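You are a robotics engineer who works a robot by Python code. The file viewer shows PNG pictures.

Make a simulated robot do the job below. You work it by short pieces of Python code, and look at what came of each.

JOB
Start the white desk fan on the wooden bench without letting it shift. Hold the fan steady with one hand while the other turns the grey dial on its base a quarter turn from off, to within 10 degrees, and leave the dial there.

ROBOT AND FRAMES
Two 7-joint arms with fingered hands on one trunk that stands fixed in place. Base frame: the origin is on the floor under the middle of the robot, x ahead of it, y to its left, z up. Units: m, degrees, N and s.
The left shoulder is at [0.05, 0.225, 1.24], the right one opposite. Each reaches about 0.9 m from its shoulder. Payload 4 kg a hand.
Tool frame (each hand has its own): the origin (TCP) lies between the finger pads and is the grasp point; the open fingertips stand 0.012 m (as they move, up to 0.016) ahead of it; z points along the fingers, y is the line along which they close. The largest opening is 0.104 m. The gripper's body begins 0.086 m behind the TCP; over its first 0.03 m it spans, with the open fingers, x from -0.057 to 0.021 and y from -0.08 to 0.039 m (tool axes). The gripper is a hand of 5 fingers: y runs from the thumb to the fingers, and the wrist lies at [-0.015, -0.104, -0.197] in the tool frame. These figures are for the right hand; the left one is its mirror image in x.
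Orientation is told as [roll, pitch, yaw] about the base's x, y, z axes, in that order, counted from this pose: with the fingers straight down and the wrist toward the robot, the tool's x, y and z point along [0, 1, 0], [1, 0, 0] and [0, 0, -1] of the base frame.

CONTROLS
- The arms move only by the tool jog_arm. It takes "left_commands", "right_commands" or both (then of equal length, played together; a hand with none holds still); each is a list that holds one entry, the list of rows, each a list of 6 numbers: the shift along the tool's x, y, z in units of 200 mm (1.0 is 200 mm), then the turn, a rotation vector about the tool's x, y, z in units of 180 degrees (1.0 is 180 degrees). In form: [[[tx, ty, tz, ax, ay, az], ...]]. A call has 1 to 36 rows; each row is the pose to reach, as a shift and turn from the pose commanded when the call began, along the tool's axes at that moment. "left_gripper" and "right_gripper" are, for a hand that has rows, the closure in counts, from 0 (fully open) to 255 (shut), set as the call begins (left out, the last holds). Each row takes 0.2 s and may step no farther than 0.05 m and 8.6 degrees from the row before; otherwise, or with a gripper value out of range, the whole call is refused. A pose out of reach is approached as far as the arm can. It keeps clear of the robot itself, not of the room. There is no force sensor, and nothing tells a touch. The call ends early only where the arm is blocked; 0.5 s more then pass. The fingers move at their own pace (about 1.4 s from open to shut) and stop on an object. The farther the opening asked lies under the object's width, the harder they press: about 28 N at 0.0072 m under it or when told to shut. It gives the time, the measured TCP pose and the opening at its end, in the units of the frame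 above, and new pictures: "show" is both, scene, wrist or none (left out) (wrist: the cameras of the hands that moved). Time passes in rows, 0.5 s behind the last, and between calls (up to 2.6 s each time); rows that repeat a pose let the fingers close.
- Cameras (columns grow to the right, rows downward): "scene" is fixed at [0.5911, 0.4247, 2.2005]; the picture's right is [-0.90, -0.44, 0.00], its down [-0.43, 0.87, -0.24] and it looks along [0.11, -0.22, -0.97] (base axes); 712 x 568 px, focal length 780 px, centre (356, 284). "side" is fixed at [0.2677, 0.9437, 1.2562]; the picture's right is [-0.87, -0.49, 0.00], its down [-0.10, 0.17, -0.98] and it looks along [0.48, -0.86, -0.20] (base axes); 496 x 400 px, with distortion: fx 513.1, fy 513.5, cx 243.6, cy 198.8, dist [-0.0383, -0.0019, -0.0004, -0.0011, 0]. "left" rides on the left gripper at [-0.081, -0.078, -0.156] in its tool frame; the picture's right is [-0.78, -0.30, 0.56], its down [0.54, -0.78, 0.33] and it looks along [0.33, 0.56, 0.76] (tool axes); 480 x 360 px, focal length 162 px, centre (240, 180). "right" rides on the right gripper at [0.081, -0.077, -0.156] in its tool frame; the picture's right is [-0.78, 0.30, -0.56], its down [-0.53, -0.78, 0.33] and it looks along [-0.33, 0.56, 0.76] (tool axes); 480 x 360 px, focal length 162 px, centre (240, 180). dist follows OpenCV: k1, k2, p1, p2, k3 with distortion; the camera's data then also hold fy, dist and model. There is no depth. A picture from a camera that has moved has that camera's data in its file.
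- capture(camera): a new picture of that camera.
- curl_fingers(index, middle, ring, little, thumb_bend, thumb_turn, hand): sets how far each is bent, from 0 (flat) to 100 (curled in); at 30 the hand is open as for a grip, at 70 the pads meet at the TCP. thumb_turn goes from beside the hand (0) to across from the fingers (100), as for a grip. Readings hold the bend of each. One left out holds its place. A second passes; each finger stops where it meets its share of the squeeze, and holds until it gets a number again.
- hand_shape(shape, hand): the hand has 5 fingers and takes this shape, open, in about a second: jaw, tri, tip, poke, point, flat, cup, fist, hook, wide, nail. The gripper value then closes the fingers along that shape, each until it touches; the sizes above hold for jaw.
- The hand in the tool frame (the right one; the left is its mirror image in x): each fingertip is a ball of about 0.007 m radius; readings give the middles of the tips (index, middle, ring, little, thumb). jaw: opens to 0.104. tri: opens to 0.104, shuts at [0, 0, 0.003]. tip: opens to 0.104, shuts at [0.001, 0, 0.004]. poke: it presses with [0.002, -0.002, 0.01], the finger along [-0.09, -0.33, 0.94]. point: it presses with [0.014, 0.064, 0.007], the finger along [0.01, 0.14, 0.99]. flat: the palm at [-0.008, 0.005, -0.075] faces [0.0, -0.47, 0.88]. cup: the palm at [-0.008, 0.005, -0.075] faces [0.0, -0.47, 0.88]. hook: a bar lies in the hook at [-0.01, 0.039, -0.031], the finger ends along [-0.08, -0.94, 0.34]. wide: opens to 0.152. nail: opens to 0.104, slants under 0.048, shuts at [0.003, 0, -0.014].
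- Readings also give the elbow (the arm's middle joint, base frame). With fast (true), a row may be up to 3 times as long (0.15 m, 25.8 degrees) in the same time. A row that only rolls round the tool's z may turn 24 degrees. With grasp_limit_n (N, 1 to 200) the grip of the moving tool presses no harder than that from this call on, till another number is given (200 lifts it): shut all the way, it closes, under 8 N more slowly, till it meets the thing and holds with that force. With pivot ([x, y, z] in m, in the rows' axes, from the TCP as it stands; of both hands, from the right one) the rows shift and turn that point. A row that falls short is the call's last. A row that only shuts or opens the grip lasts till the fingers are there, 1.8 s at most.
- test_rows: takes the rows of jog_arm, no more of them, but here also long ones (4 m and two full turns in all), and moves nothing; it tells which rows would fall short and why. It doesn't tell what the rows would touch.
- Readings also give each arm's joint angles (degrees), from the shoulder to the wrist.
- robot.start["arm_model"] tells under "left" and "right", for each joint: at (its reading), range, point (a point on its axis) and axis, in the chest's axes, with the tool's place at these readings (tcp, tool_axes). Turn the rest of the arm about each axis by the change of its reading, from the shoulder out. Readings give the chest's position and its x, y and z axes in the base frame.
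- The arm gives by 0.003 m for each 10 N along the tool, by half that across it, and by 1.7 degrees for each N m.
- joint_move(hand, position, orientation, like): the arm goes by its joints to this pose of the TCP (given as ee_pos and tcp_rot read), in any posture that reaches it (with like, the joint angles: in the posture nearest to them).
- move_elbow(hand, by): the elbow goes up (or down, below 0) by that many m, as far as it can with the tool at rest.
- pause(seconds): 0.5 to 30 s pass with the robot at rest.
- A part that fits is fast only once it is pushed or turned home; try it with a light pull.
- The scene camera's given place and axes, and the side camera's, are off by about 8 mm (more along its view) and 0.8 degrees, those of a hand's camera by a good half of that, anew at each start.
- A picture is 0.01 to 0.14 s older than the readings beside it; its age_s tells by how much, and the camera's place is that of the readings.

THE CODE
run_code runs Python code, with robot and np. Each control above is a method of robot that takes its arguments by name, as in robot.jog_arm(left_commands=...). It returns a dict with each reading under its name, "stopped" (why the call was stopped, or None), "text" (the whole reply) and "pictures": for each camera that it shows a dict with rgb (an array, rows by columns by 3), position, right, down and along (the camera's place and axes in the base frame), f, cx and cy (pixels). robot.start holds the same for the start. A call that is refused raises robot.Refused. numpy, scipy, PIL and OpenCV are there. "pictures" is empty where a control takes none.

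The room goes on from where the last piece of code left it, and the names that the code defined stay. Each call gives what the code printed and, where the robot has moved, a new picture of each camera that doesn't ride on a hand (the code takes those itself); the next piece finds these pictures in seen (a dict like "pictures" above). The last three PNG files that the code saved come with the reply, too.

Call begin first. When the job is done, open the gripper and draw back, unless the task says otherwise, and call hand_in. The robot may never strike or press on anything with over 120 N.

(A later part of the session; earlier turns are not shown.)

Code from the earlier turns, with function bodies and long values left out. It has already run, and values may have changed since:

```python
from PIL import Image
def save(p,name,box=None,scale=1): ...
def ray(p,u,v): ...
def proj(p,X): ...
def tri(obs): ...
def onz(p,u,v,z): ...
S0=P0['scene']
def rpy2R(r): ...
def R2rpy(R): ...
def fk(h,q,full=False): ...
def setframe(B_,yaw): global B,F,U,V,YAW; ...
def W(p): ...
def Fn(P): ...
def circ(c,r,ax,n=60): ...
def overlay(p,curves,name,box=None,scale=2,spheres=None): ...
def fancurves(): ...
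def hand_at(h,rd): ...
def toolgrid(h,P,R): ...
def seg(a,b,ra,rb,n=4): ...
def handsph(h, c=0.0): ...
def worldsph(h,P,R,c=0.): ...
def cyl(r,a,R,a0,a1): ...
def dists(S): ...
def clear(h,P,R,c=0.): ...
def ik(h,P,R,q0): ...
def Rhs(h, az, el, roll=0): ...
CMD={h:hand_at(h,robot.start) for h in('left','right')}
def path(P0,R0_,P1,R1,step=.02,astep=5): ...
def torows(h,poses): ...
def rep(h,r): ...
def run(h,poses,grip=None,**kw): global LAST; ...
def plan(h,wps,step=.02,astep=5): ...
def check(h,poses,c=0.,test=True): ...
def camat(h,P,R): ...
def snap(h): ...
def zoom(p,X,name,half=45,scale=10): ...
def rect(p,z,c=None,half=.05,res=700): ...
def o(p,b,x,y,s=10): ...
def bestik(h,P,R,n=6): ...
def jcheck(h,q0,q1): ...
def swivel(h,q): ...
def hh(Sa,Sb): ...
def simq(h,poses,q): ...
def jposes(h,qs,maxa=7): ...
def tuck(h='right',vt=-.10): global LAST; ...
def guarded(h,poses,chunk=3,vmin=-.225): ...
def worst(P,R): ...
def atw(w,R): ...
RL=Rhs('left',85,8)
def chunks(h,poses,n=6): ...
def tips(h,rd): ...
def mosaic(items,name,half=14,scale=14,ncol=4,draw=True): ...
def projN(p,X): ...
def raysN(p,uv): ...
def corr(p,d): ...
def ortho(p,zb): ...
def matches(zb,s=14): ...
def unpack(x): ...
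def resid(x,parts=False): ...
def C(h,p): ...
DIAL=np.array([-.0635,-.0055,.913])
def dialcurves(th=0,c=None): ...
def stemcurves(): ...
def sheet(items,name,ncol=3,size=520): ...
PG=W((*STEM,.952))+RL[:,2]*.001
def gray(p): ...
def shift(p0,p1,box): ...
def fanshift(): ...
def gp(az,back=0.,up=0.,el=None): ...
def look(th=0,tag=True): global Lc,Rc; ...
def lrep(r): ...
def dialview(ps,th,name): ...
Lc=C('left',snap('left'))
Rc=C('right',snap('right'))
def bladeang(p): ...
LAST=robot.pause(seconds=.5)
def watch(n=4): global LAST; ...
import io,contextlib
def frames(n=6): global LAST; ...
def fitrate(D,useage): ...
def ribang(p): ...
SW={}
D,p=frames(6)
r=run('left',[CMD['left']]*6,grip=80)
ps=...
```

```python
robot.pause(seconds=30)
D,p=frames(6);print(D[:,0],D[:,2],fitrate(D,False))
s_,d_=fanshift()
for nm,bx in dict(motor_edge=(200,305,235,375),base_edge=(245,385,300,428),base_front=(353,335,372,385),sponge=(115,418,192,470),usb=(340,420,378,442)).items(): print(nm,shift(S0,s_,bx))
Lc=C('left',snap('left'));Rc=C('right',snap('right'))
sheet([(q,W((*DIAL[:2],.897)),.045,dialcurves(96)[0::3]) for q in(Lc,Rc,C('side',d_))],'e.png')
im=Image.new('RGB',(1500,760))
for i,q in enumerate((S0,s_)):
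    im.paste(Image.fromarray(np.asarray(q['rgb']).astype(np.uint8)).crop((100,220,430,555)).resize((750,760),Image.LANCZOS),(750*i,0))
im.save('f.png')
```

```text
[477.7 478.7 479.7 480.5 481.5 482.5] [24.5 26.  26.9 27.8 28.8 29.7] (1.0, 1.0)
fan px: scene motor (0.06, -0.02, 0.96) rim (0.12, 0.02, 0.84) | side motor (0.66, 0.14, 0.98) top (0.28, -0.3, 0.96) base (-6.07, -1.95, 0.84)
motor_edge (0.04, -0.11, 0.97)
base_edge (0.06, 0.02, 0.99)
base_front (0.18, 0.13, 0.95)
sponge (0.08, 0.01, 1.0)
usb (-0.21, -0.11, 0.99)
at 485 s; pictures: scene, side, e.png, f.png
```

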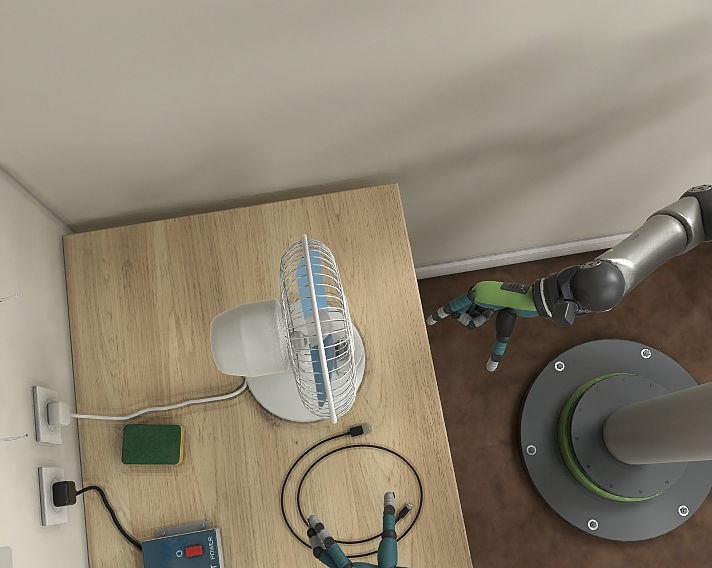

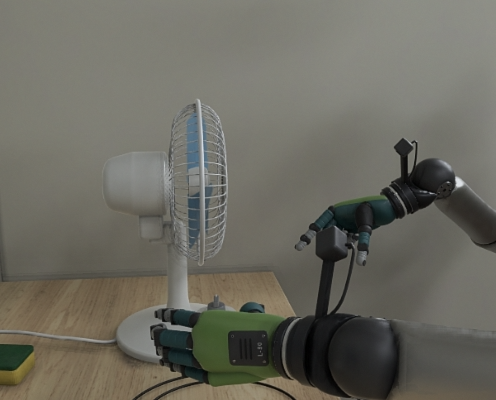

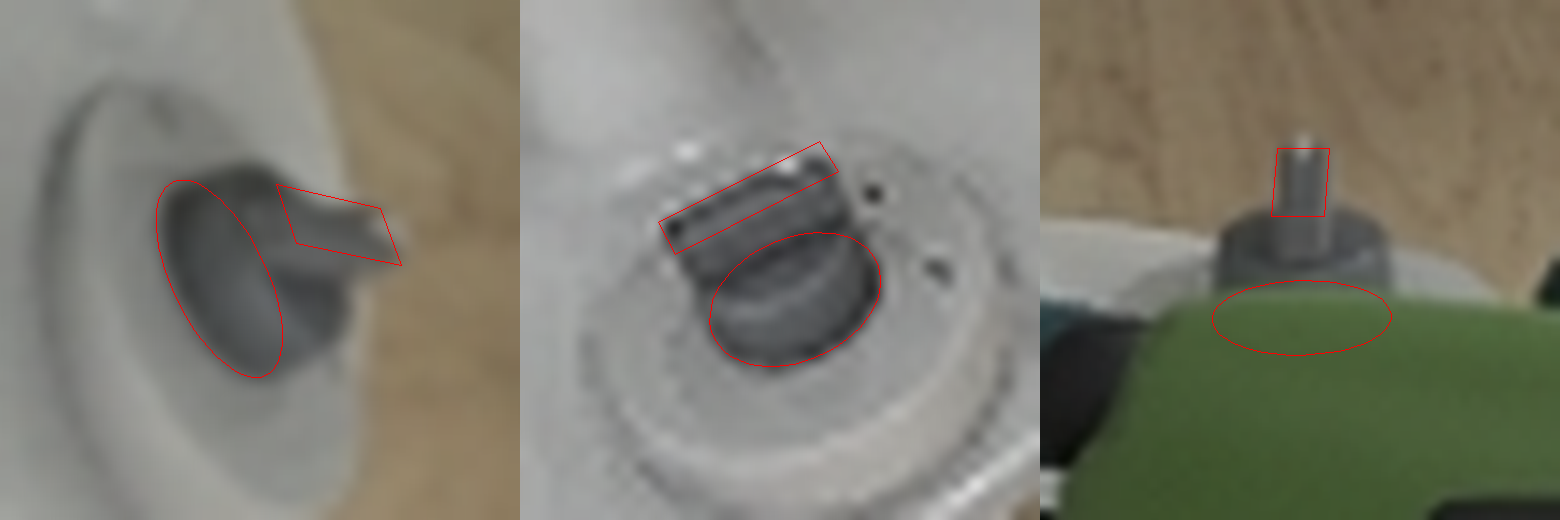

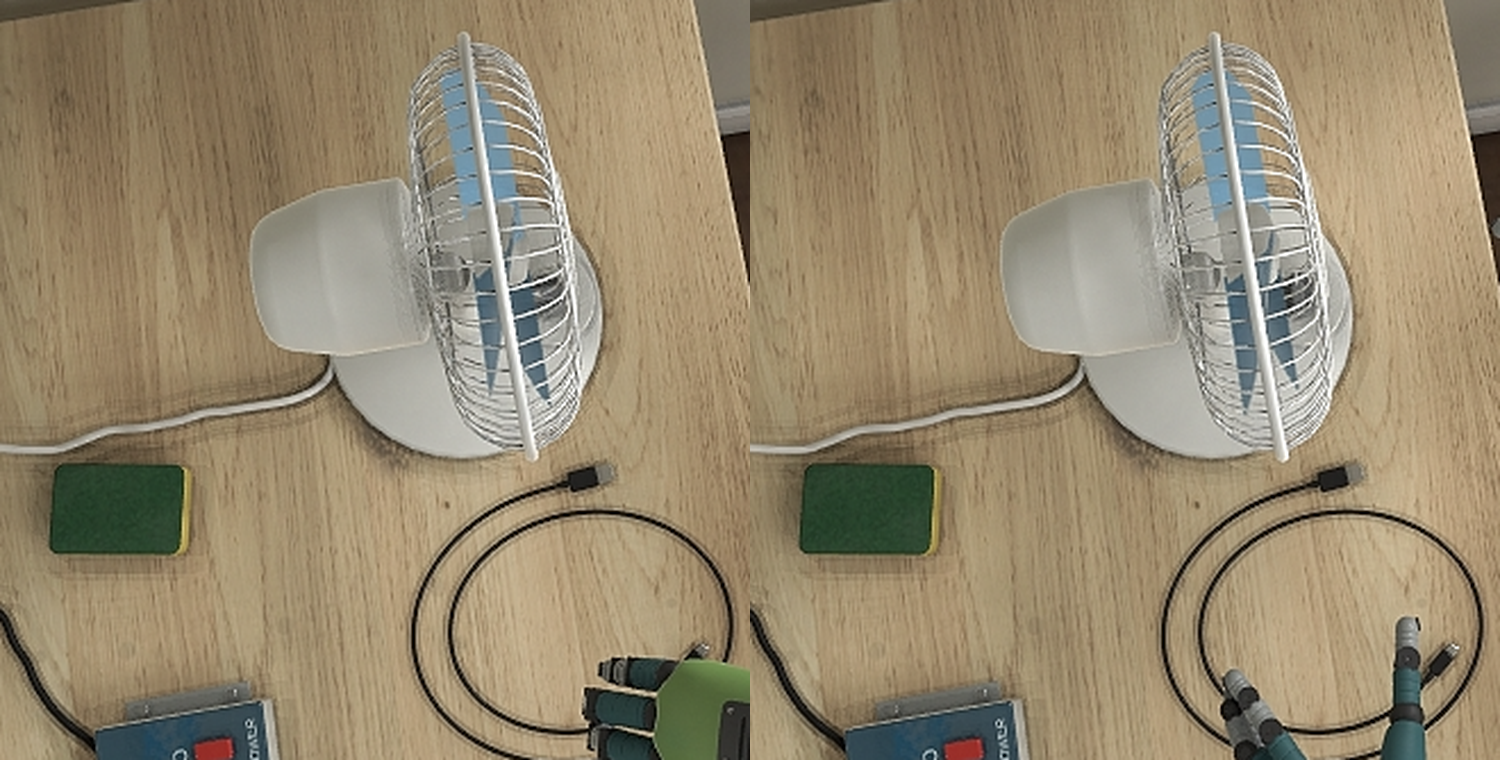

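```python
out=[]
for s in(.5,.6,.7,.8,.9,1.0,1.1):
    r=robot.pause(seconds=s);out.append((r['time_s'],bladeang(C('right',robot.capture(camera='right')['pictures']['right']))[0]))
print(out);print(r['left_opening'],r['right_opening'])
```

```text
[(488.0, 75.0), (489.6, 56.8), (491.2, 97.6), (493.0, 79.0), (494.9, 100.0), (496.8, 80.7), (498.9, 1.6)]
0.1029 0.092
at 500 s; pictures: scene, side
```

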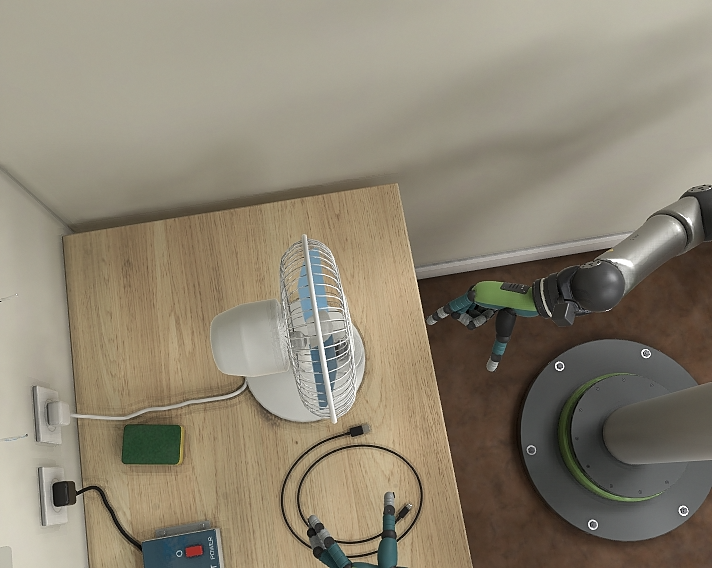

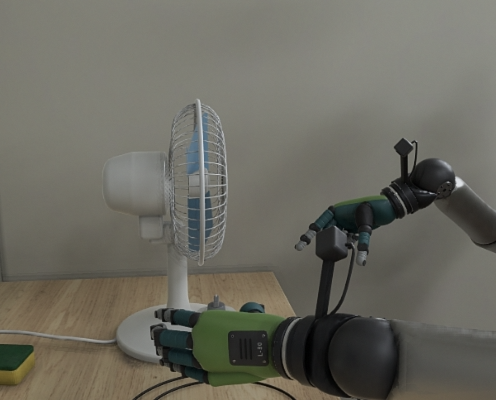

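Request:
hand_in()

```text
Handed in.
```

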